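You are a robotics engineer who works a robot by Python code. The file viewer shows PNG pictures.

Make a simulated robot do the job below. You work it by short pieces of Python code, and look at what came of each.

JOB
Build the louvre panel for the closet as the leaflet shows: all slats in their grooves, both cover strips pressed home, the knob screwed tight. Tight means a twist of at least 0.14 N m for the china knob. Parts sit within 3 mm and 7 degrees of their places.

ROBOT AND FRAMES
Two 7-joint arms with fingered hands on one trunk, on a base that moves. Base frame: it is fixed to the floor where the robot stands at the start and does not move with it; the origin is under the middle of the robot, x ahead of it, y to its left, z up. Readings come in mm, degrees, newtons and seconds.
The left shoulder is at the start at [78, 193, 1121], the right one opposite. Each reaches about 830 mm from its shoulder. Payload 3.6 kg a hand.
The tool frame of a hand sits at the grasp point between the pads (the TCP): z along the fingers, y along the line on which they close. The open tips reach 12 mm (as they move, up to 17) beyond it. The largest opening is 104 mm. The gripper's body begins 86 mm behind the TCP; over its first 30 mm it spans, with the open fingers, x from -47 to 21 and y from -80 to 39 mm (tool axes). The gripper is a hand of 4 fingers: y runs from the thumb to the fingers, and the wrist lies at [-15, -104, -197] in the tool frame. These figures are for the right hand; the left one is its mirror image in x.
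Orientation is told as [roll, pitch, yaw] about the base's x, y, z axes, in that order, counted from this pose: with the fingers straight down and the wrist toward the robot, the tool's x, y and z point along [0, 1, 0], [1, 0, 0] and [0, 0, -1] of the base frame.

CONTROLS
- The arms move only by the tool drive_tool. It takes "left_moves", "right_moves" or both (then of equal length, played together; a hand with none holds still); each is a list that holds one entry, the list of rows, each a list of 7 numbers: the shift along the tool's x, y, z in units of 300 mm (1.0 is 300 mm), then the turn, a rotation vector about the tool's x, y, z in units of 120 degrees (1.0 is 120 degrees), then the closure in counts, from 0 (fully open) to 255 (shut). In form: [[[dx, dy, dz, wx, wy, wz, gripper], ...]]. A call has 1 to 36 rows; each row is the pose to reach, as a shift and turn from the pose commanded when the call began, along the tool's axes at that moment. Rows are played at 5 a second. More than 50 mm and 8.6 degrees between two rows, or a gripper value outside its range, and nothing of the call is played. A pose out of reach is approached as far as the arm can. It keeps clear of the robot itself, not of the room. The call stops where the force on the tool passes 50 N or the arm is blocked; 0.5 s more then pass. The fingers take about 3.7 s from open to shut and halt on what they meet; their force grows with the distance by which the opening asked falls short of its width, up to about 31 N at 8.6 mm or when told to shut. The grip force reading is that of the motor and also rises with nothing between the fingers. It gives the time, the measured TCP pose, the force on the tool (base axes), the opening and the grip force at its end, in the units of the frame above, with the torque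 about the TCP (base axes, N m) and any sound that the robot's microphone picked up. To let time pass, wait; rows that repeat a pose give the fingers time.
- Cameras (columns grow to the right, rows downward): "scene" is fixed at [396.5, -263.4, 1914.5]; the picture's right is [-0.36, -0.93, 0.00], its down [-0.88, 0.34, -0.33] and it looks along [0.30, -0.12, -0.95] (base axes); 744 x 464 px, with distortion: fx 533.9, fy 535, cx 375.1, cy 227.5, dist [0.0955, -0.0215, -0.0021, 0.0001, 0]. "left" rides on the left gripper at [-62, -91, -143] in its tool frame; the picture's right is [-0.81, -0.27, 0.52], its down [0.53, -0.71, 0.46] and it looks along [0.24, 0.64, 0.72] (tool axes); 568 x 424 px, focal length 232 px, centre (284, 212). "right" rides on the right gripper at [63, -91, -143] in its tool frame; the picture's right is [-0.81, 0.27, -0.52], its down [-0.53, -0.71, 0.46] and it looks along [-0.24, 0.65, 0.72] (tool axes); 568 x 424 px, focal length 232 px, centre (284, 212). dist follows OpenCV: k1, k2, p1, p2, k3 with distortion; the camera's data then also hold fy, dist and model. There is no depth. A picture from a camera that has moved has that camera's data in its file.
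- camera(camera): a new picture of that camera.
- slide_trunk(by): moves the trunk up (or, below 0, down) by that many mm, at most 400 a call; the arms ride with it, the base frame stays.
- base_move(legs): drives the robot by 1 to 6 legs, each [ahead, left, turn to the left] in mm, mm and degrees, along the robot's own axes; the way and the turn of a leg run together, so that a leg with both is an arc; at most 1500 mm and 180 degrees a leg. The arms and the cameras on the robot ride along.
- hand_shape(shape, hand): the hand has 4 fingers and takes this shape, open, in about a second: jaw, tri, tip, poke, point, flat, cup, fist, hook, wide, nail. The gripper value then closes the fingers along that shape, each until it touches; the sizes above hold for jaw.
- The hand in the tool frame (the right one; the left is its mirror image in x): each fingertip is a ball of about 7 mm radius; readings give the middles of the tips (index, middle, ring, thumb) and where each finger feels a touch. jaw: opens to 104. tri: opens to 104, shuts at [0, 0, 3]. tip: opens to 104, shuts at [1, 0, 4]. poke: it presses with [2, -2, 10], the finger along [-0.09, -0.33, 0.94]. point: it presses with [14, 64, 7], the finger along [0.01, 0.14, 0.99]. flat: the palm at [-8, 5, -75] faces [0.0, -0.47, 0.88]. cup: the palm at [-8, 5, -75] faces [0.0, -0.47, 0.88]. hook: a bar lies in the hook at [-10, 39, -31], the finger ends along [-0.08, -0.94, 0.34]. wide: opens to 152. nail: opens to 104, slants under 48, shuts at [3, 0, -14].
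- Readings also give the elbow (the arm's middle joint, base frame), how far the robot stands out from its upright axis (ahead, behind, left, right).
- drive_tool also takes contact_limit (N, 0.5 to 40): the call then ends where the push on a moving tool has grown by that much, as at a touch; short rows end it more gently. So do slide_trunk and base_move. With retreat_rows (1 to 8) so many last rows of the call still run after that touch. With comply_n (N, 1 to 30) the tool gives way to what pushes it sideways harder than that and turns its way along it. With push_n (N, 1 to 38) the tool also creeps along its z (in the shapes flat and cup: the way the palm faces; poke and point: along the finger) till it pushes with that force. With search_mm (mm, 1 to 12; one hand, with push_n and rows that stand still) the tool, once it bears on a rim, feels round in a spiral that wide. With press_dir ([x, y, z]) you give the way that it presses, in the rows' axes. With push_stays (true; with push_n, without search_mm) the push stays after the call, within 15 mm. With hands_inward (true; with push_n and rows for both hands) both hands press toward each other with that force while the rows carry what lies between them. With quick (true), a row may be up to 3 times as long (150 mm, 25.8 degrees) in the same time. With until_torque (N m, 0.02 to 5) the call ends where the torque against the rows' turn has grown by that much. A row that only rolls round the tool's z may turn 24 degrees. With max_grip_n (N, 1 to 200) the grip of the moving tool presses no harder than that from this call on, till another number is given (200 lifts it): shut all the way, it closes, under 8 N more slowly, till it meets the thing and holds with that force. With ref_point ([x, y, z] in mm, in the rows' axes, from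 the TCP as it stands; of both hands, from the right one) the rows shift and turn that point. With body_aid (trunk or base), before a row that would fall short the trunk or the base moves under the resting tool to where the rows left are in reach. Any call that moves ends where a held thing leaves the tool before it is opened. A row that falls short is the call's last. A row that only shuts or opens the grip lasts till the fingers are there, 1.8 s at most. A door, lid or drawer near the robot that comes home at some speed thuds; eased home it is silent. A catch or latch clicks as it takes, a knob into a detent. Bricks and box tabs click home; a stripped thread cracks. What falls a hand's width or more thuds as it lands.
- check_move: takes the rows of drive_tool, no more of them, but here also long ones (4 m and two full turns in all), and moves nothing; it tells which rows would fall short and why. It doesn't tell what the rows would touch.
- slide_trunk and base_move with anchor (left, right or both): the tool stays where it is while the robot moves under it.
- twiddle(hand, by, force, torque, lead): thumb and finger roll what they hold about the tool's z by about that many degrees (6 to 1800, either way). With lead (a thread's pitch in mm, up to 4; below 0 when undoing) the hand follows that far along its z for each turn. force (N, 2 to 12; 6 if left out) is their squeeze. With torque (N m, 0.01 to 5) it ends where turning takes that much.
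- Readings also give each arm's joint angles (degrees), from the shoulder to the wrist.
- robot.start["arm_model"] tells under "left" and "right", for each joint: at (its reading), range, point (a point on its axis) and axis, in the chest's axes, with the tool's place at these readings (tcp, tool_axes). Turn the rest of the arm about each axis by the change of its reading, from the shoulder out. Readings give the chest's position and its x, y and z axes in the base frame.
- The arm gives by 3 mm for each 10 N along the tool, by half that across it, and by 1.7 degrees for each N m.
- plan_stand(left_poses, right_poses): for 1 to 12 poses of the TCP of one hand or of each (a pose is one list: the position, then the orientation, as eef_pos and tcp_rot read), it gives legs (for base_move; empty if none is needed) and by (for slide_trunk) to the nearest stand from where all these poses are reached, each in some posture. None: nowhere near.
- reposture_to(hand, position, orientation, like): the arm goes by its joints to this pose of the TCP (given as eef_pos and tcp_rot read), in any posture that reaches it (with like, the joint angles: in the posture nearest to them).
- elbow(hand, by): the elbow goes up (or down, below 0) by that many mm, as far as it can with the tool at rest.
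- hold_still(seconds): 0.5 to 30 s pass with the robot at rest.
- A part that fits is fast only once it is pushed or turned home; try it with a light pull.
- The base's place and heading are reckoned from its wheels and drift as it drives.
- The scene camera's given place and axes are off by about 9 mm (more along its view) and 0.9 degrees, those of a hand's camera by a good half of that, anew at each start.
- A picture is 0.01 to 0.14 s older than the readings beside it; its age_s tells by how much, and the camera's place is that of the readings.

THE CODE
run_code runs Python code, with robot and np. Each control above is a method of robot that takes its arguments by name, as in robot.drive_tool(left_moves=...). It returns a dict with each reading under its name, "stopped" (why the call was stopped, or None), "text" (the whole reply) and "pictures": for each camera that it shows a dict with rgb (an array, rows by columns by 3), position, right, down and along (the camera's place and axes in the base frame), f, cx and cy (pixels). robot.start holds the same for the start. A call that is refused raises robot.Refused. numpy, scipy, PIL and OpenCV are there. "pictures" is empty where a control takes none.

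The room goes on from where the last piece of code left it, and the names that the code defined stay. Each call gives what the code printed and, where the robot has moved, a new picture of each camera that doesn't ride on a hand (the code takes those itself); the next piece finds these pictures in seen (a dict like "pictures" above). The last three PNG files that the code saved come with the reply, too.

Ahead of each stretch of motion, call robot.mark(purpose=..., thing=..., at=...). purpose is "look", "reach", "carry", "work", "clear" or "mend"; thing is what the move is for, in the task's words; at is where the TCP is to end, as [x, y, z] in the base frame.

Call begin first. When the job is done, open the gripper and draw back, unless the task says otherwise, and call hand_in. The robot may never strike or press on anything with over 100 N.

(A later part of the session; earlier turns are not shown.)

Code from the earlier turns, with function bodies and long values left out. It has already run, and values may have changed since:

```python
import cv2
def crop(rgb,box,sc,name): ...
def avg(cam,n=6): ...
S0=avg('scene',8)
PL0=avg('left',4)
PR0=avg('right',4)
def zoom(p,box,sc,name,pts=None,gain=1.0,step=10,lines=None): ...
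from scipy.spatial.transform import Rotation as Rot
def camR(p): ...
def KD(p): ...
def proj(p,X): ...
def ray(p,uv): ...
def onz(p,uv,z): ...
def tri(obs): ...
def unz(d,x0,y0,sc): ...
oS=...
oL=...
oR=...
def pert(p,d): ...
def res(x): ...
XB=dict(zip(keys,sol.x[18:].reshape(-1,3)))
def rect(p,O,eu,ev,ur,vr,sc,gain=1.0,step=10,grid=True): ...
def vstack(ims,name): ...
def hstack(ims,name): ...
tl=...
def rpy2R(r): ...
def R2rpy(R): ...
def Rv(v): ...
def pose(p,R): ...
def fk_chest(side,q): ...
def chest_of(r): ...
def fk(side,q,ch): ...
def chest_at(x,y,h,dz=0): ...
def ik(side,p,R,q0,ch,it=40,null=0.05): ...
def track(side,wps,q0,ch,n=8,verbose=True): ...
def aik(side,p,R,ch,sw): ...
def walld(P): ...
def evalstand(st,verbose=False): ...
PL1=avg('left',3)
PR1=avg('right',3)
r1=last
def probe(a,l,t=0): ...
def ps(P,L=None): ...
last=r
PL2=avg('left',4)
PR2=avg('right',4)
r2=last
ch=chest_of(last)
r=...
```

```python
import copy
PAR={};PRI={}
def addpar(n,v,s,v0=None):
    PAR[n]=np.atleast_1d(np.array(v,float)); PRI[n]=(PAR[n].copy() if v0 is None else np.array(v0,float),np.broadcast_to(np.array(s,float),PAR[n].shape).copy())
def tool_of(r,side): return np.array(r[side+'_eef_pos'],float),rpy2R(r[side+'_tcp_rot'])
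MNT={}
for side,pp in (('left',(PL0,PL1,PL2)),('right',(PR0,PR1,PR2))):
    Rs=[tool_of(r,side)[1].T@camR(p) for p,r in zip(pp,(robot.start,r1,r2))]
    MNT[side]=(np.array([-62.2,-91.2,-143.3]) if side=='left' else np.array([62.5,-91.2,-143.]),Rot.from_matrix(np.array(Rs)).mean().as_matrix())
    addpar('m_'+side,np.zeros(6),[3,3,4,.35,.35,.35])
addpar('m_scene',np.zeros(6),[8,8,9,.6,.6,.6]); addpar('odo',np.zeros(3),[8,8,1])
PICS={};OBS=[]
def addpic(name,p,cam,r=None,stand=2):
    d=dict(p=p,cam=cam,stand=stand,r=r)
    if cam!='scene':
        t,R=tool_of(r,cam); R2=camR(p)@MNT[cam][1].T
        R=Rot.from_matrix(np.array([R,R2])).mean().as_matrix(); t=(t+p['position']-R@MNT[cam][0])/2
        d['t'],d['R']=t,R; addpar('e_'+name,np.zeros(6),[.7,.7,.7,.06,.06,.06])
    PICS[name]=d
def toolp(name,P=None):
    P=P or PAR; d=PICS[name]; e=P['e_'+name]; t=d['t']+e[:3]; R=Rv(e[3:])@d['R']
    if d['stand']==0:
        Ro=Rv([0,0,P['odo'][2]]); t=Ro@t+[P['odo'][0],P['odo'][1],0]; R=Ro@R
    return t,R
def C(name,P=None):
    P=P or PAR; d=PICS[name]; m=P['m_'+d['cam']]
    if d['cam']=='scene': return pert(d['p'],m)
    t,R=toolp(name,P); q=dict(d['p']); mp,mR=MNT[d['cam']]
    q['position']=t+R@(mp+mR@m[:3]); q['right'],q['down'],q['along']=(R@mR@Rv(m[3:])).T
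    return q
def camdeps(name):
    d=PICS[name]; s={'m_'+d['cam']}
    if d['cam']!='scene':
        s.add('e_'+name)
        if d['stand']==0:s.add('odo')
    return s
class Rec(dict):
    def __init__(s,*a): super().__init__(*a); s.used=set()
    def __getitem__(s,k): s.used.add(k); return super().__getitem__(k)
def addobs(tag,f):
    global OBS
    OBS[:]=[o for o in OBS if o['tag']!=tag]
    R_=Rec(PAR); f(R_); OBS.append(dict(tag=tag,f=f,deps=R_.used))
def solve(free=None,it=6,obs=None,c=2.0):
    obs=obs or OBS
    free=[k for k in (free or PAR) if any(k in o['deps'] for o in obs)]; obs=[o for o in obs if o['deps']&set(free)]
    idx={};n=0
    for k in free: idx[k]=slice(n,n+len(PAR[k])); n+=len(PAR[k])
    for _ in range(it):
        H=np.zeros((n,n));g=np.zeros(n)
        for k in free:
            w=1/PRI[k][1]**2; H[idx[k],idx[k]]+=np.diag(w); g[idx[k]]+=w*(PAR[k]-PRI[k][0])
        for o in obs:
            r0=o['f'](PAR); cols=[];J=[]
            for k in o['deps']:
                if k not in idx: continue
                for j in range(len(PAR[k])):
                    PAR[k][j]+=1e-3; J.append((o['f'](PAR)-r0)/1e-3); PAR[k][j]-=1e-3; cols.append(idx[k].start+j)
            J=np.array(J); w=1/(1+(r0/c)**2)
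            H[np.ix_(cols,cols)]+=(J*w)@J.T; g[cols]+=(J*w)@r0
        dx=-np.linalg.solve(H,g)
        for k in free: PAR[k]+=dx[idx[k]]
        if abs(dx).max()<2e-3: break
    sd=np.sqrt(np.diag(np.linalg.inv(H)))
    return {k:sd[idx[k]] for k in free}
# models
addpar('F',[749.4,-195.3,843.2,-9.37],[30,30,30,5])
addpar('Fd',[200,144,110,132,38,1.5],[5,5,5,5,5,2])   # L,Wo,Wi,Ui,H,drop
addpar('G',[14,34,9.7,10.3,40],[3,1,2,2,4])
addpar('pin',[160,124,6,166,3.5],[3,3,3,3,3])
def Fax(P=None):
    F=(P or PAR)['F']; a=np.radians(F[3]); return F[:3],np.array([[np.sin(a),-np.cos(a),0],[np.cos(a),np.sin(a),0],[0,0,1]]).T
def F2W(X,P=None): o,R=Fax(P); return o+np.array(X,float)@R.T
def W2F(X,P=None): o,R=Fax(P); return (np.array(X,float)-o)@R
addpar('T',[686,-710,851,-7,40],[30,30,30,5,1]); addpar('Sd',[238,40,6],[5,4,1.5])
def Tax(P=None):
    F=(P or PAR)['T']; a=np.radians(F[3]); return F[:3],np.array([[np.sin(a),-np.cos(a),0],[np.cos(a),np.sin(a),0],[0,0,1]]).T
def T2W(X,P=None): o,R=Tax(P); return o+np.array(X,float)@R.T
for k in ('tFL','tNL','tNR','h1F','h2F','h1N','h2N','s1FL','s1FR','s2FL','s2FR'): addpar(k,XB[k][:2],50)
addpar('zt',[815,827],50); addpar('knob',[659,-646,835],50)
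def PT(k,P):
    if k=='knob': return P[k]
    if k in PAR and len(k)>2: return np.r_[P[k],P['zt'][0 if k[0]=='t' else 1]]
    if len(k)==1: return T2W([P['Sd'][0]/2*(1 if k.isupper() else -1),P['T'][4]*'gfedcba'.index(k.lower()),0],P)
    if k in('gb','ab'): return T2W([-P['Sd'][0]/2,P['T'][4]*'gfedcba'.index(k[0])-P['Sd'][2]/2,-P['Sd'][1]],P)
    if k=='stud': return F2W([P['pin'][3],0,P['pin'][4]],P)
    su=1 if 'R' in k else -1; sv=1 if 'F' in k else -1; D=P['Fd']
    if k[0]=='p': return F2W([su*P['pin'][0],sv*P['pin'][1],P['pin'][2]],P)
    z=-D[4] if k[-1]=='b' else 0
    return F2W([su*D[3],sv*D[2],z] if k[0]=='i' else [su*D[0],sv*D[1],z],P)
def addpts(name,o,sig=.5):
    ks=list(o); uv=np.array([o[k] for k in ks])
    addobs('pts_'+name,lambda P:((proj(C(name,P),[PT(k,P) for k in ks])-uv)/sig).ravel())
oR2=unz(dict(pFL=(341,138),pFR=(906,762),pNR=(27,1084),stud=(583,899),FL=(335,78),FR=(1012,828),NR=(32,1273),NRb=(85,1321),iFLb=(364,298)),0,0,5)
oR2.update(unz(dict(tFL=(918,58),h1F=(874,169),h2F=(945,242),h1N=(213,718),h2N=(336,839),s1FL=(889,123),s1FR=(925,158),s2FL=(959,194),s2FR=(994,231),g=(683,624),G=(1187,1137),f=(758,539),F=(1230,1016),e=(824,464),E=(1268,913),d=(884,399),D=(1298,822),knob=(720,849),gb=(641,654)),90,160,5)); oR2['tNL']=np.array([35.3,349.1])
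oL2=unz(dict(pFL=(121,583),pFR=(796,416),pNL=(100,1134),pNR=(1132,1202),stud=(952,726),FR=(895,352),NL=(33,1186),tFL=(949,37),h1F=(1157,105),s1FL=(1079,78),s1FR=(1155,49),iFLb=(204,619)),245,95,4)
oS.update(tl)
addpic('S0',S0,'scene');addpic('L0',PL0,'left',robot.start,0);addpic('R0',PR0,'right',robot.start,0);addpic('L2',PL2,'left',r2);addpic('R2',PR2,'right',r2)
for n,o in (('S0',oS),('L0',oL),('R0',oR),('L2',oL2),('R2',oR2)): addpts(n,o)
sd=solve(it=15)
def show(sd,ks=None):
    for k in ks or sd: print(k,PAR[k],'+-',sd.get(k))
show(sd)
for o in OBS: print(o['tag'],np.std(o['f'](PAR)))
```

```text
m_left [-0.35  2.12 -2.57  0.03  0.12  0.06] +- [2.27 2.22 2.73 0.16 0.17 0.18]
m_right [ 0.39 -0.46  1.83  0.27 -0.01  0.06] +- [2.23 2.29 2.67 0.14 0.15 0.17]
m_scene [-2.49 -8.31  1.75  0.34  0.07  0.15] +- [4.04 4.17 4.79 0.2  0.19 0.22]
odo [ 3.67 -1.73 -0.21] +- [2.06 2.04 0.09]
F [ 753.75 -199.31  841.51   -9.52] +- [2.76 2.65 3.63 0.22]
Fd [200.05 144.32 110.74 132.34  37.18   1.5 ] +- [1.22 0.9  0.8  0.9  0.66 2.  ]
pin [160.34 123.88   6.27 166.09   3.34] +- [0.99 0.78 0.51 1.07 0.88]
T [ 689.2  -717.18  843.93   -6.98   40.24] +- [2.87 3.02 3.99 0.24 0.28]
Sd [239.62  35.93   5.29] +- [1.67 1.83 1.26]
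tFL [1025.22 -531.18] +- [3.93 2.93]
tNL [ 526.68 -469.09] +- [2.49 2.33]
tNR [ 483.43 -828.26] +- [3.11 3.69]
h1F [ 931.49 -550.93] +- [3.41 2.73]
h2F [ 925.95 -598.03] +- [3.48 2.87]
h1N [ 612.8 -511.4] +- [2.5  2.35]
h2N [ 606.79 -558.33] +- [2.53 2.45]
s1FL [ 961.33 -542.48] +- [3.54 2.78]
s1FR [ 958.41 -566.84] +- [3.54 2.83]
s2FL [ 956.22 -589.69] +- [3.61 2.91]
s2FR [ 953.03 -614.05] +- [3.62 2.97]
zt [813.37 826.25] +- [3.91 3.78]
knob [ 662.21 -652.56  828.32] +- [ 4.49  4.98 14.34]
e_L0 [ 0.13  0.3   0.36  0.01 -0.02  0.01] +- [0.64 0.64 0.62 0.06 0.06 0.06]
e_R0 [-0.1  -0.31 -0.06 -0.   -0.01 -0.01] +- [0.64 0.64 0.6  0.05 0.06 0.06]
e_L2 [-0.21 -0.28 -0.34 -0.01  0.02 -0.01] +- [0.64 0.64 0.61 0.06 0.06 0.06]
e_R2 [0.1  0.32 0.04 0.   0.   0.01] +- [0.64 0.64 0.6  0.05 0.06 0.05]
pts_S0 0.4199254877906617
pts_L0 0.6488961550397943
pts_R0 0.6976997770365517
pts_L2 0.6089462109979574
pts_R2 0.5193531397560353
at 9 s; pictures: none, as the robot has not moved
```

```python
from scipy.spatial.transform import Slerp
from scipy.ndimage import gaussian_filter1d
CMD={'left':toolp('L2'),'right':toolp('R2')}; GR={'left':0,'right':0}; LOG=[]
def path(side,wps,vmax=42,wmax=7.5,rnd=.8,n=None,ease=2.0):
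    """wps: (p,R[,grip[,speed factor]]); returns list of (p,R,g) rows on a rounded, eased path"""
    P=[CMD[side][0]];Rs=[CMD[side][1]];Gs=[GR[side]];T=[0]
    for w in wps:
        p=np.array(w[0],float);R=w[1];g=w[2] if len(w)>2 and w[2] is not None else Gs[-1];f=w[3] if len(w)>3 else 1
        T.append(T[-1]+max(np.linalg.norm(p-P[-1])/vmax,np.degrees(Rot.from_matrix(R@Rs[-1].T).magnitude())/wmax,1e-2)/f)
        P.append(p);Rs.append(R);Gs.append(g)
    q=Rot.from_matrix(np.array(Rs)).as_quat()
    for i in range(1,len(q)):
        if q[i]@q[i-1]<0:q[i]*=-1
    ts=np.linspace(0,T[-1],600);qq=Slerp(T,Rot.from_quat(q))(ts).as_quat()
    for i in range(1,len(qq)):
        if qq[i]@qq[i-1]<0:qq[i]*=-1
    D=np.c_[np.array([np.interp(ts,T,np.array(P)[:,k]) for k in range(3)]).T,qq,np.interp(ts,T,Gs)]
    if len(wps)>1 and rnd>0:
        E=np.r_[2*D[0]-D[:0:-1],D,2*D[-1]-D[-2::-1]];D=gaussian_filter1d(E,min(rnd/T[-1]*600,140),axis=0)[599:1199]
    e=min(ease,T[-1]);N=n or int(np.ceil(T[-1]+e));tt=np.linspace(0,1,1001);a=max(e/(T[-1]+e),1e-3)
    v=np.clip(np.minimum(tt,1-tt)/a,0,1);s_=np.cumsum(v);s_/=s_[-1]
    out=[]
    for k in range(1,N+1):
        t=np.interp(k/N,tt,s_)*T[-1];d=np.array([np.interp(t,ts,D[:,j]) for j in range(8)])
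        out.append((d[:3],Rot.from_quat(d[3:7]).as_matrix(),float(np.clip(d[7],0,255))))
    out[-1]=(P[-1],Rs[-1],float(Gs[-1]))
    return out
def torows(side,ps):
    p0,R0_=CMD[side]
    return [[[float(a) for a in np.r_[R0_.T@(p-p0)/300,Rot.from_matrix(R0_.T@R).as_rotvec(degrees=True)/120,g]] for p,R,g in ps]]
def check(**k): return robot.check_move(**{s_+'_moves':torows(s_,v) for s_,v in k.items()})['text']
def brief(r,side='right'):
    print(side,'t',r.get('time'),'pos',r[side+'_eef_pos'],'cmd',CMD[side][0],'fk',fk(side,r[side+'_joint angles'],ch)[0],'rot',r[side+'_tcp_rot'],'cmd',R2rpy(CMD[side][1]))
    print('  F',r[side+'_contact_force'],'M',r[side+'_wrist_torque'],'w',r[side+'_width'],'gf',r[side+'_finger_force'],'tips',r[side+'_fingertips'],'q',r[side+'_joint angles'],'elbow',r[side+'_elbow'])
    for ln in r['text'].split('\n'):
        if ln.split(':')[0] not in robot.start and not ln.startswith('stops so far'): print('  >',ln)
def go(left=None,right=None,quiet=False,**kw):
    global last
    mv={s_:v for s_,v in (('left',left),('right',right)) if v is not None}
    prev=last
    r=robot.drive_tool(**{s_+'_moves':torows(s_,v) for s_,v in mv.items()},**kw); last=r
    for s_,v in mv.items():
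        if r['stopped'] or 'push_n' in kw or 'comply_n' in kw: CMD[s_]=tool_of(r,s_)
        else: CMD[s_]=(v[-1][0].copy(),v[-1][1].copy())
        GR[s_]=v[-1][2]
        if not quiet: brief(r,s_)
    LOG.append((dict(CMD),{k:v for k,v in r.items() if k!='pictures'}))
    return r
def fakecam(side,t,R):
    q=dict(PL2 if side=='left' else PR2);mp,mR=MNT[side];m=PAR['m_'+side]
    q['position']=np.array(t)+R@(mp+mR@m[:3]);q['right'],q['down'],q['along']=(R@mR@Rv(m[3:])).T;return q
for tL,yw in (((790,-10,900),-55),((800,-20,910),-48)):
    print(proj(fakecam('left',tL,rpy2R([0,0,yw])),F2W([[-88,120,0],[116,120,0],[-88,-120,0],[116,-120,0],[166,0,0],[-160,124,0],[-160,-124,0],[160,-124,0]])).round().tolist())
Rg=rpy2R([0,0,PAR['T'][3]])
pr=path('right',[(T2W([0,0,30]),Rg,195)],n=15); pl=path('left',[((800,-10,915),rpy2R([0,0,-52]),235)],n=15)
print(check(left=pl,right=pr))
```

```text
[[269.0, 178.0], [317.0, 74.0], [501.0, 186.0], [522.0, 14.0], [403.0, 27.0], [246.0, 223.0], [499.0, 280.0], [530.0, -14.0]]
[[287.0, 180.0], [347.0, 71.0], [539.0, 227.0], [592.0, 24.0], [448.0, 26.0], [260.0, 225.0], [521.0, 330.0], [608.0, -11.0]]
left hand would fall short: row 11, 12, 13, 14, 15 (row 11: joint 7 at its end (1 is at the shoulder); short by 6.0 mm and 1.0 degrees; another posture of the arm reaches the last pose; with body_aid the robot looks for a place from which the rows are in reach)
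left fingertips at the last pose, as now bent (base frame): [[832.0, -59.0, 912.0], [846.0, -50.0, 911.0], [860.0, -40.0, 915.0], [764.0, 37.0, 913.0]]
right fingertips at the last pose, as now bent (base frame): [[748.0, -718.0, 871.0], [747.0, -735.0, 870.0], [745.0, -751.0, 874.0], [631.0, -709.0, 872.0]]
at 9 s; pictures: scene
```

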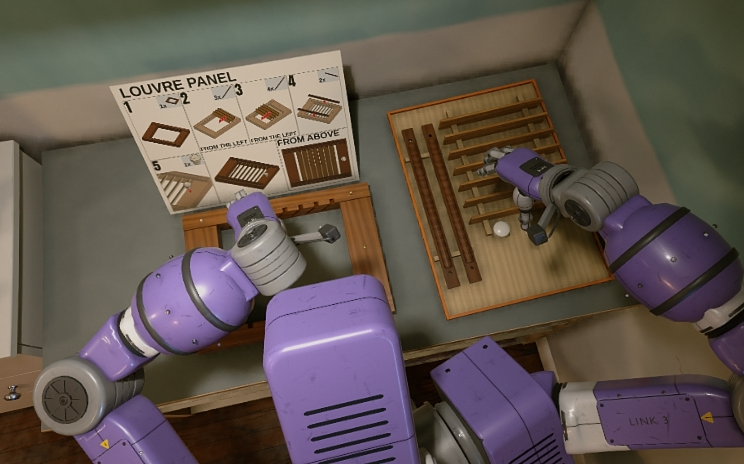

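```python
from matplotlib.path import Path as MP
```

```text
Traceback (most recent call last):
  File "code21", line 2, in <module>
    from matplotlib.path import Path as MP
ModuleNotFoundError: No module named 'matplotlib'
at 9 s; pictures: none, as the robot has not moved
```

```python
occL=np.array([(0,165),(210,138),(240,158),(290,200),(305,260),(290,300),(250,320),(180,270),(100,360),(0,424)],np.float32)
pts_=F2W([[-88,120,0],[116,120,0],[-88,-120,0],[116,-120,0],[140,-120,35],[140,120,35],[166,0,30],[-160,-124,0],[160,-124,10],[160,124,10]])
best=[];rng=np.random.default_rng(0);ql=np.array(last['left_joint angles'])
for i in range(6000):
    tF=np.array([rng.uniform(-300,-190),rng.uniform(-80,90),rng.uniform(80,200)]);t=F2W(tF)
    R=rpy2R([rng.uniform(-20,20),rng.uniform(-20,20),rng.uniform(-60,0)])
    q=fakecam('left',t,R);uv=proj(q,pts_)
    if uv.min()<8 or uv[:,0].max()>560 or uv[:,1].max()>416: continue
    if any(cv2.pointPolygonTest(occL,(float(a),float(b)),True)>-5 for a,b in uv): continue
    r_=aik('left',t,R,ch,[70,80,90,100])
    if r_ is None: continue
    k=np.abs(r_[0][:,1]-ql).sum(1).argmin();m=r_[1][k].min()
    if np.abs(r_[0][k,1]-ql).max()>90 or m<8: continue
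    best.append((np.linalg.norm(pts_[:4]-q['position'],axis=1).mean(),m,tF,t,R2rpy(R),r_[0][k,1],r_[2][1]))
best.sort(key=lambda b:b[0])
for b in best[:12]: print(*[np.round(x) for x in b])
```

```text
at 9 s; pictures: none, as the robot has not moved
```

```python
for yw in (0,-20,-35,-50):
    r_=aik('left',(800,-10,915),rpy2R([0,0,yw]),ch,[60,90]); print(yw,np.round(r_[0][:2].reshape(-1,7)).tolist())
pts_=F2W([[-88,120,0],[116,120,0],[-88,-120,0],[116,-120,0],[135,-120,30],[135,120,30]])
best=[]
for i in range(12000):
    tF=np.array([rng.uniform(-300,-170),rng.uniform(-140,90),rng.uniform(70,230)]);t=F2W(tF)
    R=rpy2R([rng.uniform(-30,30),rng.uniform(-30,30),rng.uniform(-70,0)])
    q=fakecam('left',t,R);uv=proj(q,pts_)
    if uv.min()<8 or uv[:,0].max()>560 or uv[:,1].max()>416: continue
    if any(cv2.pointPolygonTest(occL,(float(a),float(b)),True)>-3 for a,b in uv): continue
    r_=aik('left',t,R,ch,[70,80,90,100])
    if r_ is None: continue
    k=np.abs(r_[0][:,1]-ql).sum(1).argmin();m=r_[1][k].min()
    if np.abs(r_[0][k,1]-ql).max()>90 or m<5: continue
    best.append((np.linalg.norm(pts_[:4]-q['position'],axis=1).mean(),m,tF,t,R2rpy(R),r_[0][k,1],r_[2][1]))
best.sort(key=lambda b:b[0])
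for b in best[:15]: print(*[np.round(x) for x in b])
```

```text
0 [[91.0, 39.0, -50.0, 105.0, 46.0, -85.0, 39.0], [120.0, 47.0, -90.0, 105.0, 60.0, -66.0, 54.0], [91.0, 39.0, -50.0, 105.0, -134.0, 85.0, -141.0], [120.0, 47.0, -90.0, 105.0, -120.0, 66.0, -126.0]]
-20 [[91.0, 41.0, -48.0, 101.0, 60.0, -77.0, 16.0], [120.0, 50.0, -90.0, 101.0, 74.0, -55.0, 26.0], [91.0, 41.0, -48.0, 101.0, -120.0, 77.0, -164.0], [120.0, 50.0, -90.0, 101.0, -106.0, 55.0, -154.0]]
-35 [[92.0, 41.0, -48.0, 95.0, 71.0, -75.0, -4.0], [120.0, 49.0, -90.0, 95.0, 89.0, -52.0, 1.0], [92.0, 41.0, -48.0, 95.0, -109.0, 75.0, 176.0], [120.0, 49.0, -90.0, 95.0, -91.0, 52.0, -179.0]]
-50 [[95.0, 40.0, -49.0, 87.0, 82.0, -76.0, -23.0], [120.0, 47.0, -90.0, 87.0, 104.0, -55.0, -25.0], [95.0, 40.0, -49.0, 87.0, -98.0, 76.0, 157.0], [120.0, 47.0, -90.0, 87.0, -76.0, 55.0, 155.0]]
383.0 7.0 [-182.  -62.   91.] [722. -10. 933.] [-28.  26. -21.] [ 112.   48.  -75.   87.  -76.   81. -159.] [ 474.  203. 1093.]
384.0 8.0 [-175.  -47.  115.] [736. -19. 957.] [-20.  29. -22.] [ 118.   41.  -77.   83.  -80.   88. -159.] [ 504.  179. 1114.]
389.0 6.0 [-199.  -85.   83.] [703.  11. 925.] [-23.  20. -21.] [ 109.   56.  -72.   97.  -80.   77. -161.] [ 437.  225. 1088.]
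390.0 27.0 [-174.  -64.  103.] [719. -17. 944.] [-30.  22.  -7.] [ 111.   55.  -73.   99.  -81.   73. -140.] [ 440.  224. 1092.]
392.0 5.0 [-183. -104.   76.] [681.  -2. 917.] [-14.  -8. -24.] [  83.   72.  -52.  122.  -96.   50. -165.] [ 340.  255. 1059.]
394.0 7.0 [-174.  -68.  112.] [715. -17. 954.] [-16.   3. -24.] [ 110.   60.  -71.  110.  -87.   64. -162.] [ 416.  237. 1094.]
398.0 25.0 [-183. -118.   97.] [668.   0. 938.] [-23.  20. -11.] [ 108.   63.  -70.  111.  -84.   76. -144.] [ 404.  241. 1091.]
403.0 14.0 [-181. -136.   89.] [650.   1. 930.] [ -9.  -1. -21.] [  90.   73.  -55.  130. -101.   61. -153.] [ 340.  258. 1076.]
411.0 12.0 [-173. -128.   90.] [656.  -8. 932.] [-23. -13. -14.] [  53.   76.  -25.  131. -100.   42. -153.] [ 290.  258. 1052.]
411.0 21.0 [-170. -139.  104.] [645.  -9. 946.] [-29.  21.  -3.] [ 102.   69.  -64.  118.  -83.   71. -131.] [ 369.  253. 1088.]
413.0 9.0 [-178.   -2.  150.] [781. -24. 991.] [-23.  26. -17.] [ 123.   37.  -78.   72.  -77.   87. -159.] [ 522.  160. 1133.]
415.0 12.0 [-183. -132.  116.] [654.   3. 957.] [-13.  16. -25.] [ 113.   63.  -71.  115.  -85.   79. -157.] [ 405.  242. 1106.]
415.0 12.0 [-204. -128.  101.] [661.  23. 942.] [-11.   6. -22.] [ 103.   70.  -64.  120.  -91.   69. -159.] [ 364.  254. 1091.]
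418.0 6.0 [-173. -118.  138.] [666.  -9. 980.] [  3.   8. -36.] [ 117.   61.  -71.  123.  -93.   77. -165.] [ 413.  239. 1118.]
419.0 5.0 [-179.  -50.  143.] [735. -15. 985.] [-27.  24. -23.] [ 120.   45.  -77.   83.  -72.   85. -161.] [ 487.  193. 1122.]
at 9 s; pictures: none, as the robot has not moved
```

```python
tL,RL=(680,20,950),rpy2R([-14,0,-19])
print(proj(fakecam('left',tL,RL),pts_).round().tolist())
pr=path('right',[(T2W([0,0,30]),Rg,195)],n=14); pl=path('left',[(tL,RL,195)],n=14)
t=check(left=pl,right=pr);print(t)
if 'short' not in t:
    robot.mark(purpose='reach',thing='slat',at=T2W([0,0,30]).tolist())
    r=go(left=pl,right=pr)
    def snap(name,cam='right',n=4):
        p=avg(cam,n); addpic(name,p,cam,last); return p
    zoom(snap('R3'),(0,0,568,424),2.4,'a.png',gain=1.3,step=50);zoom(snap('L3','left'),(0,0,568,424),2,'b.png',step=50)
```

```text
[[303.0, 149.0], [398.0, 93.0], [405.0, 248.0], [550.0, 155.0], [580.0, 125.0], [408.0, 71.0]]
every row is in reach
left fingertips at the last pose, as now bent (base frame): [[733.0, -5.0, 948.0], [739.0, 10.0, 943.0], [746.0, 26.0, 943.0], [625.0, 39.0, 948.0]]
right fingertips at the last pose, as now bent (base frame): [[748.0, -718.0, 871.0], [747.0, -735.0, 870.0], [745.0, -751.0, 874.0], [631.0, -709.0, 872.0]]
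left t 12.3 pos [681.6, 18.9, 950.5] cmd [680.  20. 950.] fk [680.1   19.09 948.45] rot [-13.9, 0.1, -18.8] cmd [-14.  -0. -19.]
  F [-1.1, 0.3, -0.5] M [-0.01, 0.02, 0.02] w 24.0 gf 0.0 tips [[-6.3, 16.7, 4.3], [10.7, 18.9, 4.3], [26.8, 20.1, 0.0], [0.0, -16.1, 1.7]] q [105.2, 72.2, -68.2, 119.7, -91.0, 58.8, -157.8] elbow [358.6, 257.7, 1100.2]
  > left joints allow a turn about the tool's z of: [0.0, -340.0]
  > right joints allow a turn about the tool's z of: [0.0, 0.0]
right t 12.3 pos [690.1, -716.0, 875.0] cmd [ 689.2  -717.18  873.93] fk [ 689.08 -717.69  871.78] rot [0.0, -0.2, -6.6] cmd [ 0.    0.   -6.98]
  F [-1.0, -0.9, -0.1] M [0.01, 0.04, 0.03] w 24.5 gf 0.0 tips [[6.0, 15.5, 2.5], [-11.1, 17.4, 2.4], [-26.9, 20.5, -0.3], [0.6, -13.7, 0.5]] q [62.2, 119.6, -66.2, 114.3, 77.9, -17.9, 35.3] elbow [351.3, -717.1, 1237.7]
  > left joints allow a turn about the tool's z of: [0.0, -340.0]
  > right joints allow a turn about the tool's z of: [0.0, 0.0]
at 12 s; pictures: scene, a.png, b.png
```

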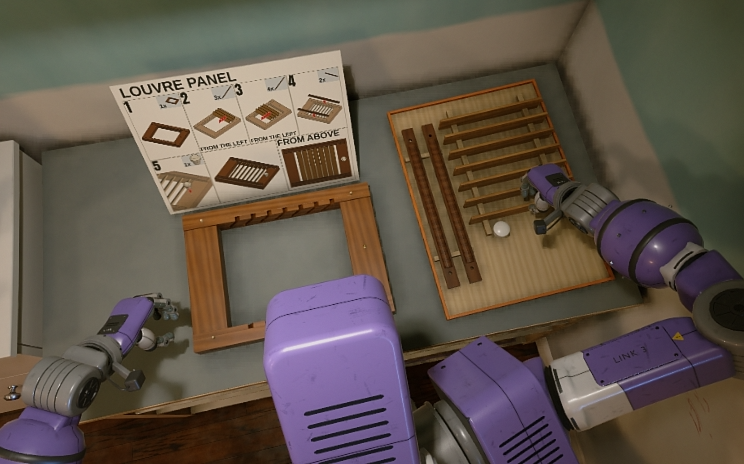

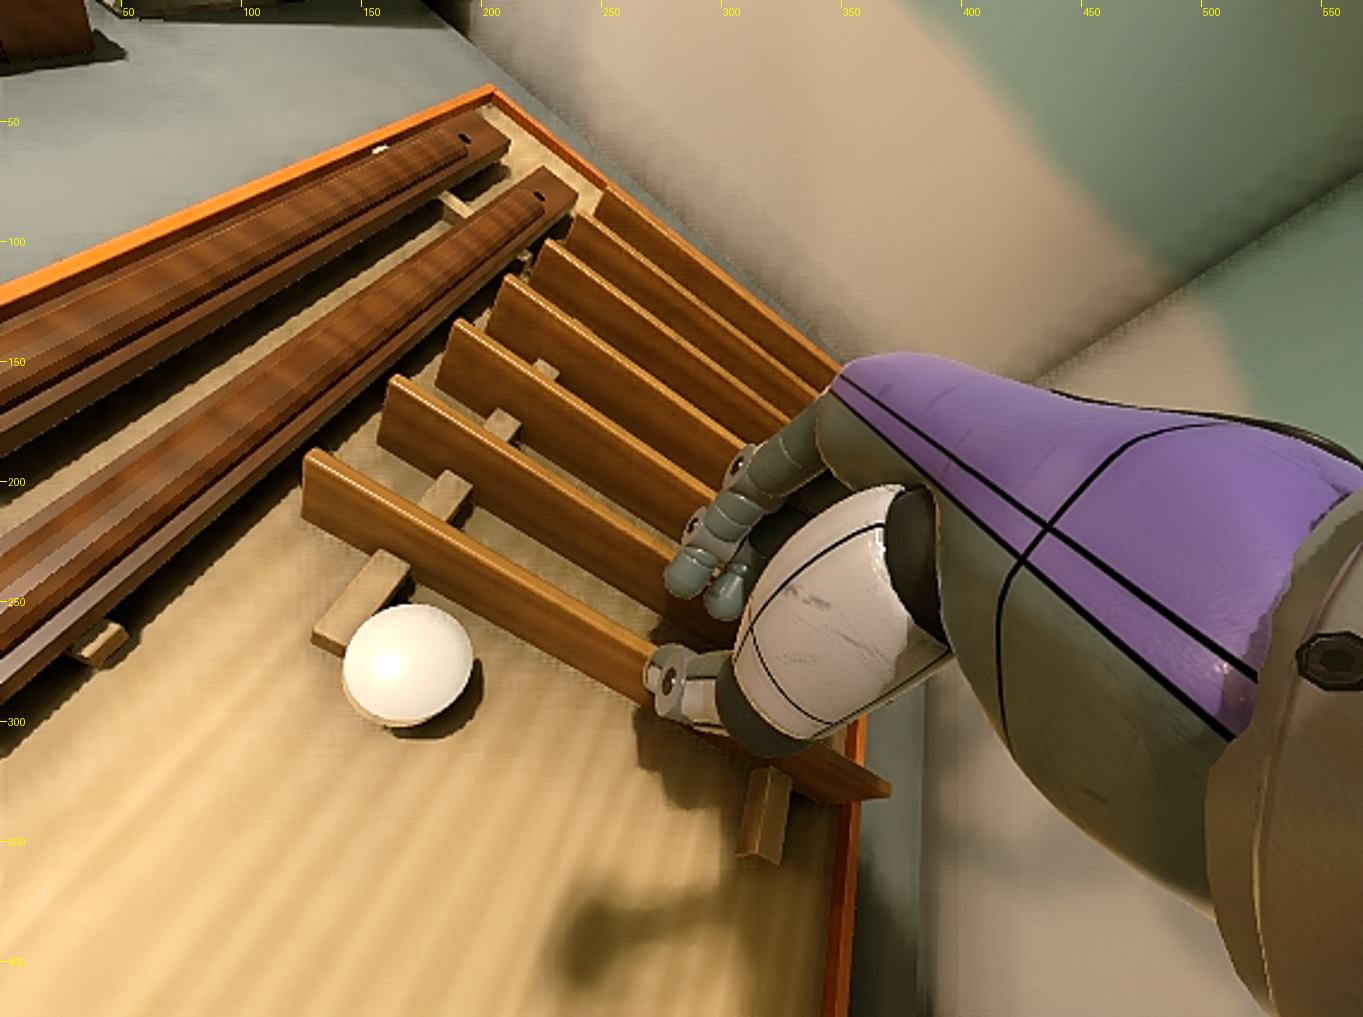

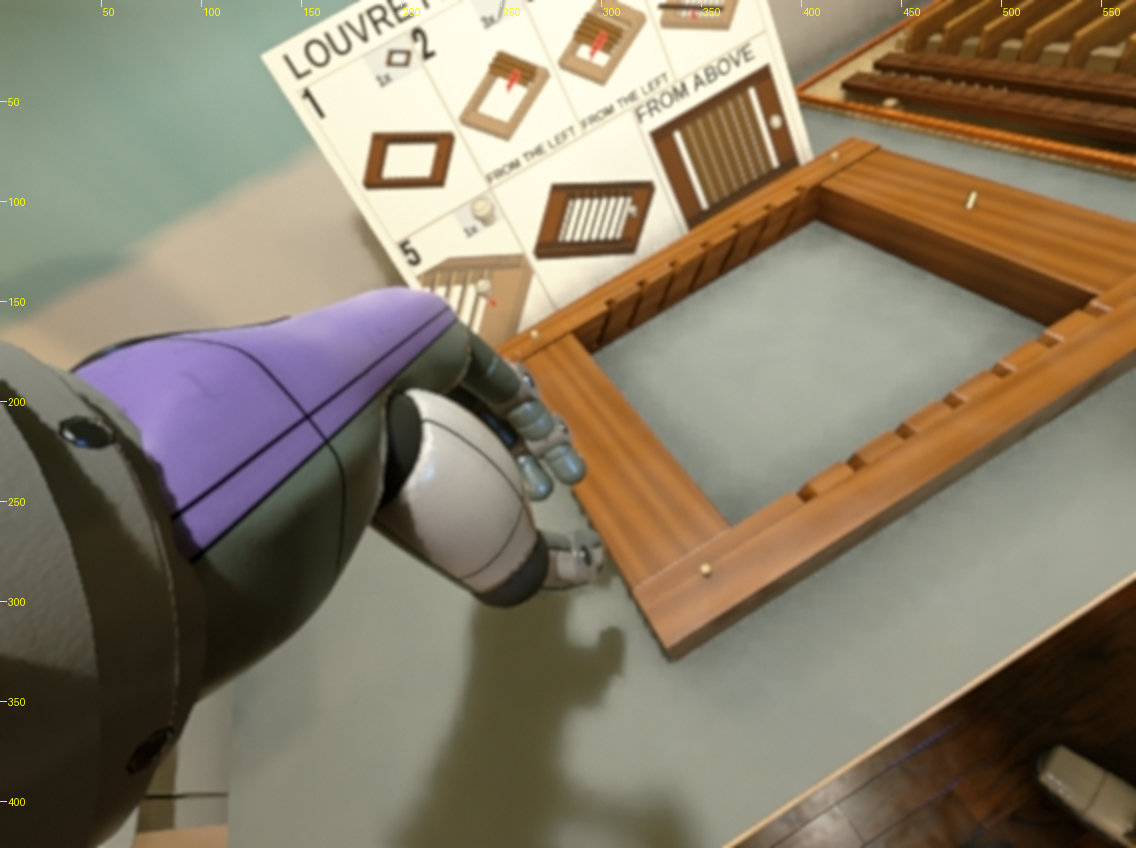

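```python
from scipy.spatial import ConvexHull
from scipy.ndimage import map_coordinates
def slatV(P):
    L,W,t=P['Sd']; a=np.radians(np.arange(0,181,15)); r=t/2
    cs=np.r_[np.c_[r*np.cos(a),W/2-r+r*np.sin(a)],np.c_[-r*np.cos(a),-(W/2-r)-r*np.sin(a)]]
    return np.r_[np.c_[np.full(len(cs),-L/2),cs],np.c_[np.full(len(cs),L/2),cs]]
def hullsegs(cam,V):
    h=ConvexHull(proj(cam,V)).vertices; return list(zip(h,np.roll(h,-1)))
OCC={'right':np.array([(568,185),(480,160),(375,142),(345,152),(302,184),(283,215),(273,240),(280,252),(300,262),(275,264),(264,280),(272,302),(297,309),(318,319),(340,314),(396,280),(420,330),(500,395),(505,424),(568,424)],np.float32),
     'left':np.array([(0,165),(210,138),(235,155),(270,180),(297,230),(290,262),(306,270),(300,297),(250,309),(185,272),(100,360),(60,424),(0,424)],np.float32)}
def measure(name,Vf,segs,rad=3,step=3,occ=None,thr=4,trim=1.2,maxn=30,keep=None):
    cam=C(name);V=Vf(PAR);img=PICS[name]['p']['rgb'].astype(float);H_,W_=img.shape[:2]
    occ=list(occ or [])+([OCC[PICS[name]['cam']]] if PICS[name]['cam'] in OCC and PICS[name].get('useocc',True) else [])
    out=[];off=np.arange(-rad-1,rad+1.01,.25)
    for sg in segs:
        i,j=sg[:2];pol=sg[2] if len(sg)>2 else 0
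        ts=np.linspace(0,1,400);X=V[i]+ts[:,None]*(V[j]-V[i]);ok=(X-cam['position'])@cam['along']>20
        uv=proj(cam,X);ok&=(uv[:,0]>4)&(uv[:,0]<W_-5)&(uv[:,1]>4)&(uv[:,1]<H_-5)
        if ok.sum()<3: continue
        ts,uv=ts[ok],uv[ok];s_=np.r_[0,np.cumsum(np.linalg.norm(np.diff(uv,axis=0),axis=1))]
        if s_[-1]<2*trim+.3: continue
        n=int(np.clip((s_[-1]-2*trim)/step+1,1,maxn));d=(uv[-1]-uv[0]);d/=np.linalg.norm(d);nr=np.array([-d[1],d[0]])
        for sk in trim+(np.arange(n)+.5)/n*(s_[-1]-2*trim):
            t=np.interp(sk,s_,ts);c=np.array([np.interp(sk,s_,uv[:,0]),np.interp(sk,s_,uv[:,1])])
            if any(cv2.pointPolygonTest(np.array(o,np.float32),(float(c[0]),float(c[1])),True)>-1.5 for o in occ): continue
            if keep is not None and not keep(c,V[i]+t*(V[j]-V[i])): continue
            pts=c+off[:,None,None]*nr+np.array([-.7,0,.7])[None,:,None]*d
            pr=np.stack([map_coordinates(img[...,k],[pts[...,1],pts[...,0]],order=1,mode='nearest').mean(1) for k in range(3)],1)
            gg=gaussian_filter1d(pr,2.2,axis=0,order=1)*4;g=np.linalg.norm(gg,axis=1)
            gw=g*np.exp(-.5*(off/(rad*1.0))**2);pk=[k for k in range(4,len(off)-4) if g[k]>=g[k-1] and g[k]>=g[k+1] and g[k]>thr]
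            if not pk: continue
            k=max(pk,key=lambda k:gw[k]);dd=(g[k-1]-g[k+1])/(2*(g[k-1]-2*g[k]+g[k+1])-1e-9)
            out.append((i,j,t,*(c+(off[k]+dd*.25)*nr),*nr))
    return np.array(out)
EDG={}
def addedges(tag,name,Vf,segs,sig=.5,**kw):
    m=measure(name,Vf,segs,**kw)
    if len(m)==0: return m
    i,j,t=m[:,0].astype(int),m[:,1].astype(int),m[:,2:3]
    def f(P):
        V=Vf(P);return ((proj(C(name,P),V[i]+t*(V[j]-V[i]))-m[:,3:5])*m[:,5:7]).sum(1)/sig
    addobs(tag+'@'+name,f);EDG[tag+'@'+name]=(Vf,segs,m);return m
def overlay(name,box,sc,fn,gain=1.3,extra=[],pts=True):
    cam=C(name);ls=list(extra);ps=[]
    for k,(Vf,segs,m) in EDG.items():
        if k.endswith('@'+name):
            V=Vf(PAR)
            for s_ in segs:
                X=np.linspace(V[s_[0]],V[s_[1]],12);X=X[(X-cam['position'])@cam['along']>20]
                if len(X)>1: ls.append(proj(cam,X))
            ps+=list(m[:,3:5])
    zoom(PICS[name]['p'],box,sc,fn,pts=ps if pts else None,lines=ls,gain=gain)
# slats in the rack, each with its own small play
for k in range(7): addpar('sl%d'%k,np.zeros(4),[1.5,.4,.3,2.0])  # along, across, yaw, lean
def rackV(k):
    def f(P):
        e=P['sl%d'%k];V=(slatV(P)+[0,0,P['Sd'][1]/2])@Rv([e[3],0,e[2]]).T+[e[0],e[1]+k*P['T'][4],-P['Sd'][1]]
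        return T2W(V,P)
    return f
cam=C('R3')
zoom(PICS['R3']['p'],(110,60,390,350),4.6,'a.png',gain=1.3,lines=[proj(cam,rackV(k)(PAR)[list(s_)]) for k in range(3) for s_ in hullsegs(cam,rackV(k)(PAR))],pts=proj(cam,[toolp('R3')[0]+toolp('R3')[1]@t for t in last['right_fingertips']]+[PT(k,PAR) for k in ('h1F','h2F','tFL','knob','s1FR','s2FR')]))
zoom(PICS['R3']['p'],(115,145,185,230),12,'b.png',gain=1.3)
```

```text
at 12 s; pictures: a.png, b.png
```

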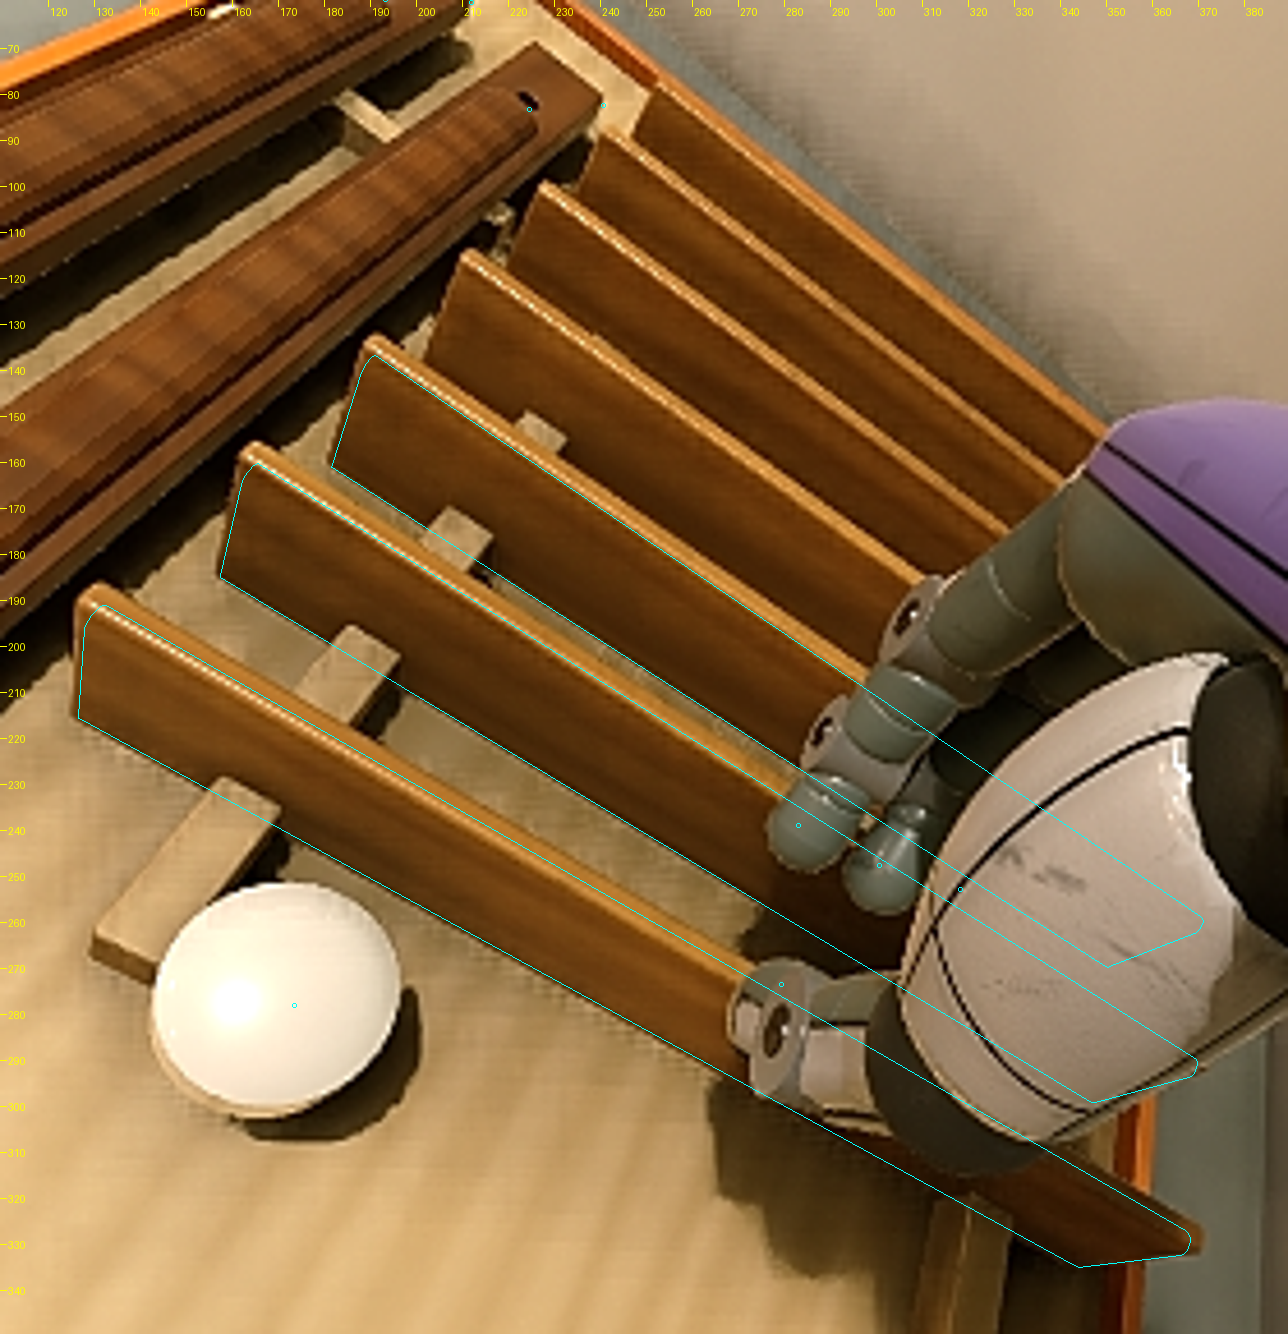

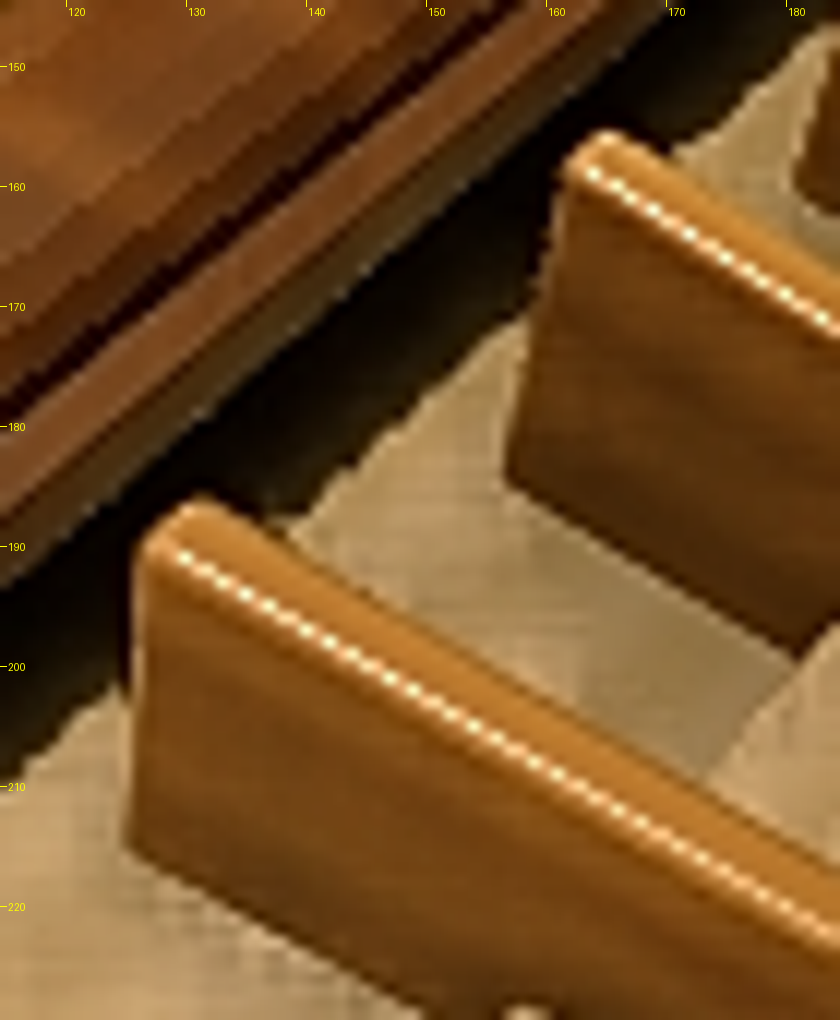

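```python
def slatV(P):
    L,W,t=P['Sd']; r=1.0; cs=[]
    for sy,sz,a0 in ((1,1,0),(-1,1,90),(-1,-1,180),(1,-1,270)):
        for a in np.radians([a0,a0+45,a0+90]): cs.append((sy*(t/2-r)+r*np.cos(a),sz*(W/2-r)+r*np.sin(a)))
    cs=np.array(cs)
    return np.r_[np.c_[np.full(len(cs),-L/2),cs],np.c_[np.full(len(cs),L/2),cs]]
def frameL(P):
    L,Wo,Wi,Ui,H,dr=P['Fd'];u0,pi_,gw,gd,ga=P['G'];V=[];tg=np.tan(np.radians(ga))
    for sv in (1,-1):
        V+=[(-L,sv*Wo,0),(L,sv*Wo,0),(-L,sv*Wo,-H),(L,sv*Wo,-H),(-Ui,sv*Wi,-H),(Ui,sv*Wi,-H)]
        prev=-Ui
        for k in range(7):
            u=u0+(k-3)*pi_
            V+=[(prev,sv*Wi,0),(u-gw/2,sv*Wi,0)];prev=u+gw/2
            V+=[(u-gw/2,sv*Wi,0),(u-gw/2,sv*(Wi+gd),0),(u+gw/2,sv*Wi,0),(u+gw/2,sv*(Wi+gd),0),(u-gw/2,sv*(Wi+gd),0),(u+gw/2,sv*(Wi+gd),0)]
            V+=[(u-gw/2-2*tg,sv*Wi,-2),(u-gw/2-24*tg,sv*Wi,-24),(u+gw/2-2*tg,sv*Wi,-2),(u+gw/2-28*tg,sv*Wi,-28)]
        V+=[(prev,sv*Wi,0),(Ui,sv*Wi,0)]
    for su in (1,-1):
        V+=[(su*L,-Wi,-dr),(su*L,Wi,-dr),(su*Ui,-Wi,-dr),(su*Ui,Wi,-dr),(su*Ui,-Wi,-H),(su*Ui,Wi,-H),(su*L,Wi,0),(su*L,Wo,0),(su*L,-Wi,0),(su*L,-Wo,0)]
    return np.array(V,float)
frameV=lambda P:F2W(frameL(P),P)
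FSEG=[(2*i,2*i+1) for i in range(len(frameL(PAR))//2)]
def fvis(name):
    o=W2F(C(name)['position']);L,Wo,Wi,Ui,H,dr=PAR['Fd'];e=.25
    B=np.array([[(-L,Wi,-H-1),(L,Wo,0)],[(-L,-Wo,-H-1),(L,-Wi,0)],[(Ui,-Wo,-H-1),(L,Wo,-dr)],[(-L,-Wo,-H-1),(-Ui,Wo,-dr)]])+np.array([e,-e])[None,:,None]
    def keep(c,X):
        x=W2F(X);d=o-x+1e-9;t1=(B[:,0]-x)/d;t2=(B[:,1]-x)/d
        tn=np.minimum(t1,t2).max(1);tf=np.maximum(t1,t2).min(1)
        return not ((tf>tn)&(tf>0)).any()
    return keep
def fitframe(name,rad=2,**kw): return addedges('fr',name,frameV,FSEG,rad=rad,keep=fvis(name),maxn=20,thr=6,**kw)
oR3=unz(dict(h2F=(527,101),s2FL=(535,42),s2FR=(604,91),knob=(277,997)),110,60,4.6);oR3.update(unz(dict(h1F=(464,138),tFL=(492,84)),0,0,2.4))
addpts('R3',oR3,.7)
oL3=unz(dict(pFL=(534,334),pFR=(835,156),pNL=(706,570),stud=(972,200),FR=(852,137),NLb=(670,661)),0,0,2);addpts('L3',oL3,.7)
for n,o in (('S0',oS),('L0',oL),('R0',oR),('L2',oL2),('R2',oR2)): addpts(n,{k:v for k,v in o.items() if len(k)>1 and k not in('ab','gb')},.8)
def addtips(name,uvs,sig=1.5):
    tips=np.array(PICS[name]['r']['right_fingertips'])[:len(uvs)]
    def f(P):
        t,R=toolp(name,P);return ((proj(C(name,P),t+tips@R.T)-uvs)/sig).ravel()
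    addobs('tips@'+name,f)
PAR['T'][2]+=4;PAR['Sd'][1]=40
def hullpoly(name,V): uv=proj(C(name),V);return uv[ConvexHull(uv).vertices]
for rad in (3,2,1.5):
    for n in ('S0','L0','R0','L2','R2','L3'):
        fitframe(n,rad,sig=.8,occ=[[(290,280),(325,330),(320,360),(270,340),(240,300),(262,230)]] if n=='L2' else None)
    for n in ('R3','R2','S0'):
        for k in range(7):
            oc=[hullpoly(n,rackV(k-1)(PAR))] if k else []
            if n=='R2': oc.append([(300,290),(260,305),(240,345),(250,372),(290,358),(320,322)])
            addedges('sl%d'%k,n,rackV(k),hullsegs(C(n),rackV(k)(PAR)),rad=rad,occ=oc,maxn=14,sig=.8)
    sd=solve(it=4)
show(sd)
overlay('R3',(110,60,390,350),4.6,'a.png');overlay('L3',(240,60,568,340),4,'b.png');overlay('R2',(0,0,220,280),4.5,'c.png')
```

```text
m_left [ 0.27 -0.08 -1.56  0.02  0.03  0.04] +- [1.71 1.82 1.84 0.08 0.1  0.11]
m_right [-1.57 -0.36  4.5   0.47  0.19  0.02] +- [1.83 1.81 1.96 0.09 0.1  0.11]
m_scene [ -5.1  -15.2    4.28   0.13   0.18   0.08] +- [3.2  3.4  3.15 0.16 0.14 0.13]
odo [ 4.52 -2.22 -0.2 ] +- [0.98 1.26 0.07]
F [ 756.06 -199.67  841.84   -9.42] +- [1.52 1.32 2.17 0.14]
Fd [199.61 144.74 110.48 132.17  38.21   2.4 ] +- [0.49 0.36 0.28 0.33 0.21 0.17]
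G [14.57 33.95  8.75  9.92 40.87] +- [0.13 0.09 0.17 0.15 0.51]
pin [160.01 123.78   6.19 165.93   3.34] +- [0.48 0.41 0.49 0.66 0.81]
T [ 688.3  -715.93  851.51   -7.02   40.29] +- [1.96 1.81 2.25 0.2  0.16]
Sd [242.08  45.91   3.15] +- [1.13 0.94 0.56]
tFL [1026.35 -529.96] +- [2.26 1.65]
tNL [ 529.73 -469.27] +- [1.8  1.68]
tNR [ 486.76 -827.29] +- [2.52 2.55]
h1F [ 932.68 -549.71] +- [1.98 1.56]
h2F [ 926.62 -596.56] +- [2.16 1.66]
h1N [ 615.18 -511.06] +- [1.85 1.68]
h2N [ 609.25 -557.71] +- [1.89 1.74]
s1FL [ 962.98 -541.63] +- [2.12 1.69]
s1FR [ 960.11 -565.88] +- [2.13 1.71]
s2FL [ 957.06 -588.11] +- [2.21 1.67]
s2FR [ 954.78 -612.33] +- [2.23 1.7 ]
zt [815.3  827.37] +- [2.37 2.22]
knob [ 661.13 -648.94  836.77] +- [2.25 1.67 4.78]
e_L0 [-0.01  0.4   0.37  0.03 -0.   -0.01] +- [0.62 0.62 0.52 0.05 0.05 0.05]
e_R0 [ 0.05 -0.42  0.14 -0.02  0.04  0.  ] +- [0.62 0.62 0.56 0.05 0.05 0.05]
e_L2 [-0.27 -0.05 -0.61 -0.02 -0.01 -0.01] +- [0.59 0.6  0.49 0.05 0.05 0.05]
e_R2 [ 0.08  0.44  0.8  -0.    0.01 -0.01] +- [0.55 0.55 0.53 0.05 0.05 0.05]
e_R3 [-0.12  0.06 -1.08  0.01 -0.07  0.01] +- [0.58 0.6  0.58 0.06 0.06 0.05]
e_L3 [ 0.13 -0.41  0.37 -0.01  0.01  0.01] +- [0.64 0.66 0.53 0.05 0.05 0.05]
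sl0 [-0.1  -0.26 -0.01 -1.82] +- [0.68 0.32 0.15 0.56]
sl1 [0.02 0.1  0.01 0.57] +- [0.64 0.28 0.16 0.64]
sl2 [-0.05  0.13 -0.14  1.38] +- [0.62 0.28 0.17 0.69]
sl3 [ 0.05  0.15 -0.03  2.19] +- [0.62 0.31 0.19 0.72]
sl4 [0.05 0.04 0.07 2.74] +- [0.64 0.33 0.2  0.76]
sl5 [-0.08 -0.08  0.01  3.19] +- [0.7  0.34 0.21 0.8 ]
sl6 [ 0.12 -0.09  0.11  3.55] +- [0.75 0.36 0.22 0.85]
at 12 s; pictures: a.png, b.png, c.png
```

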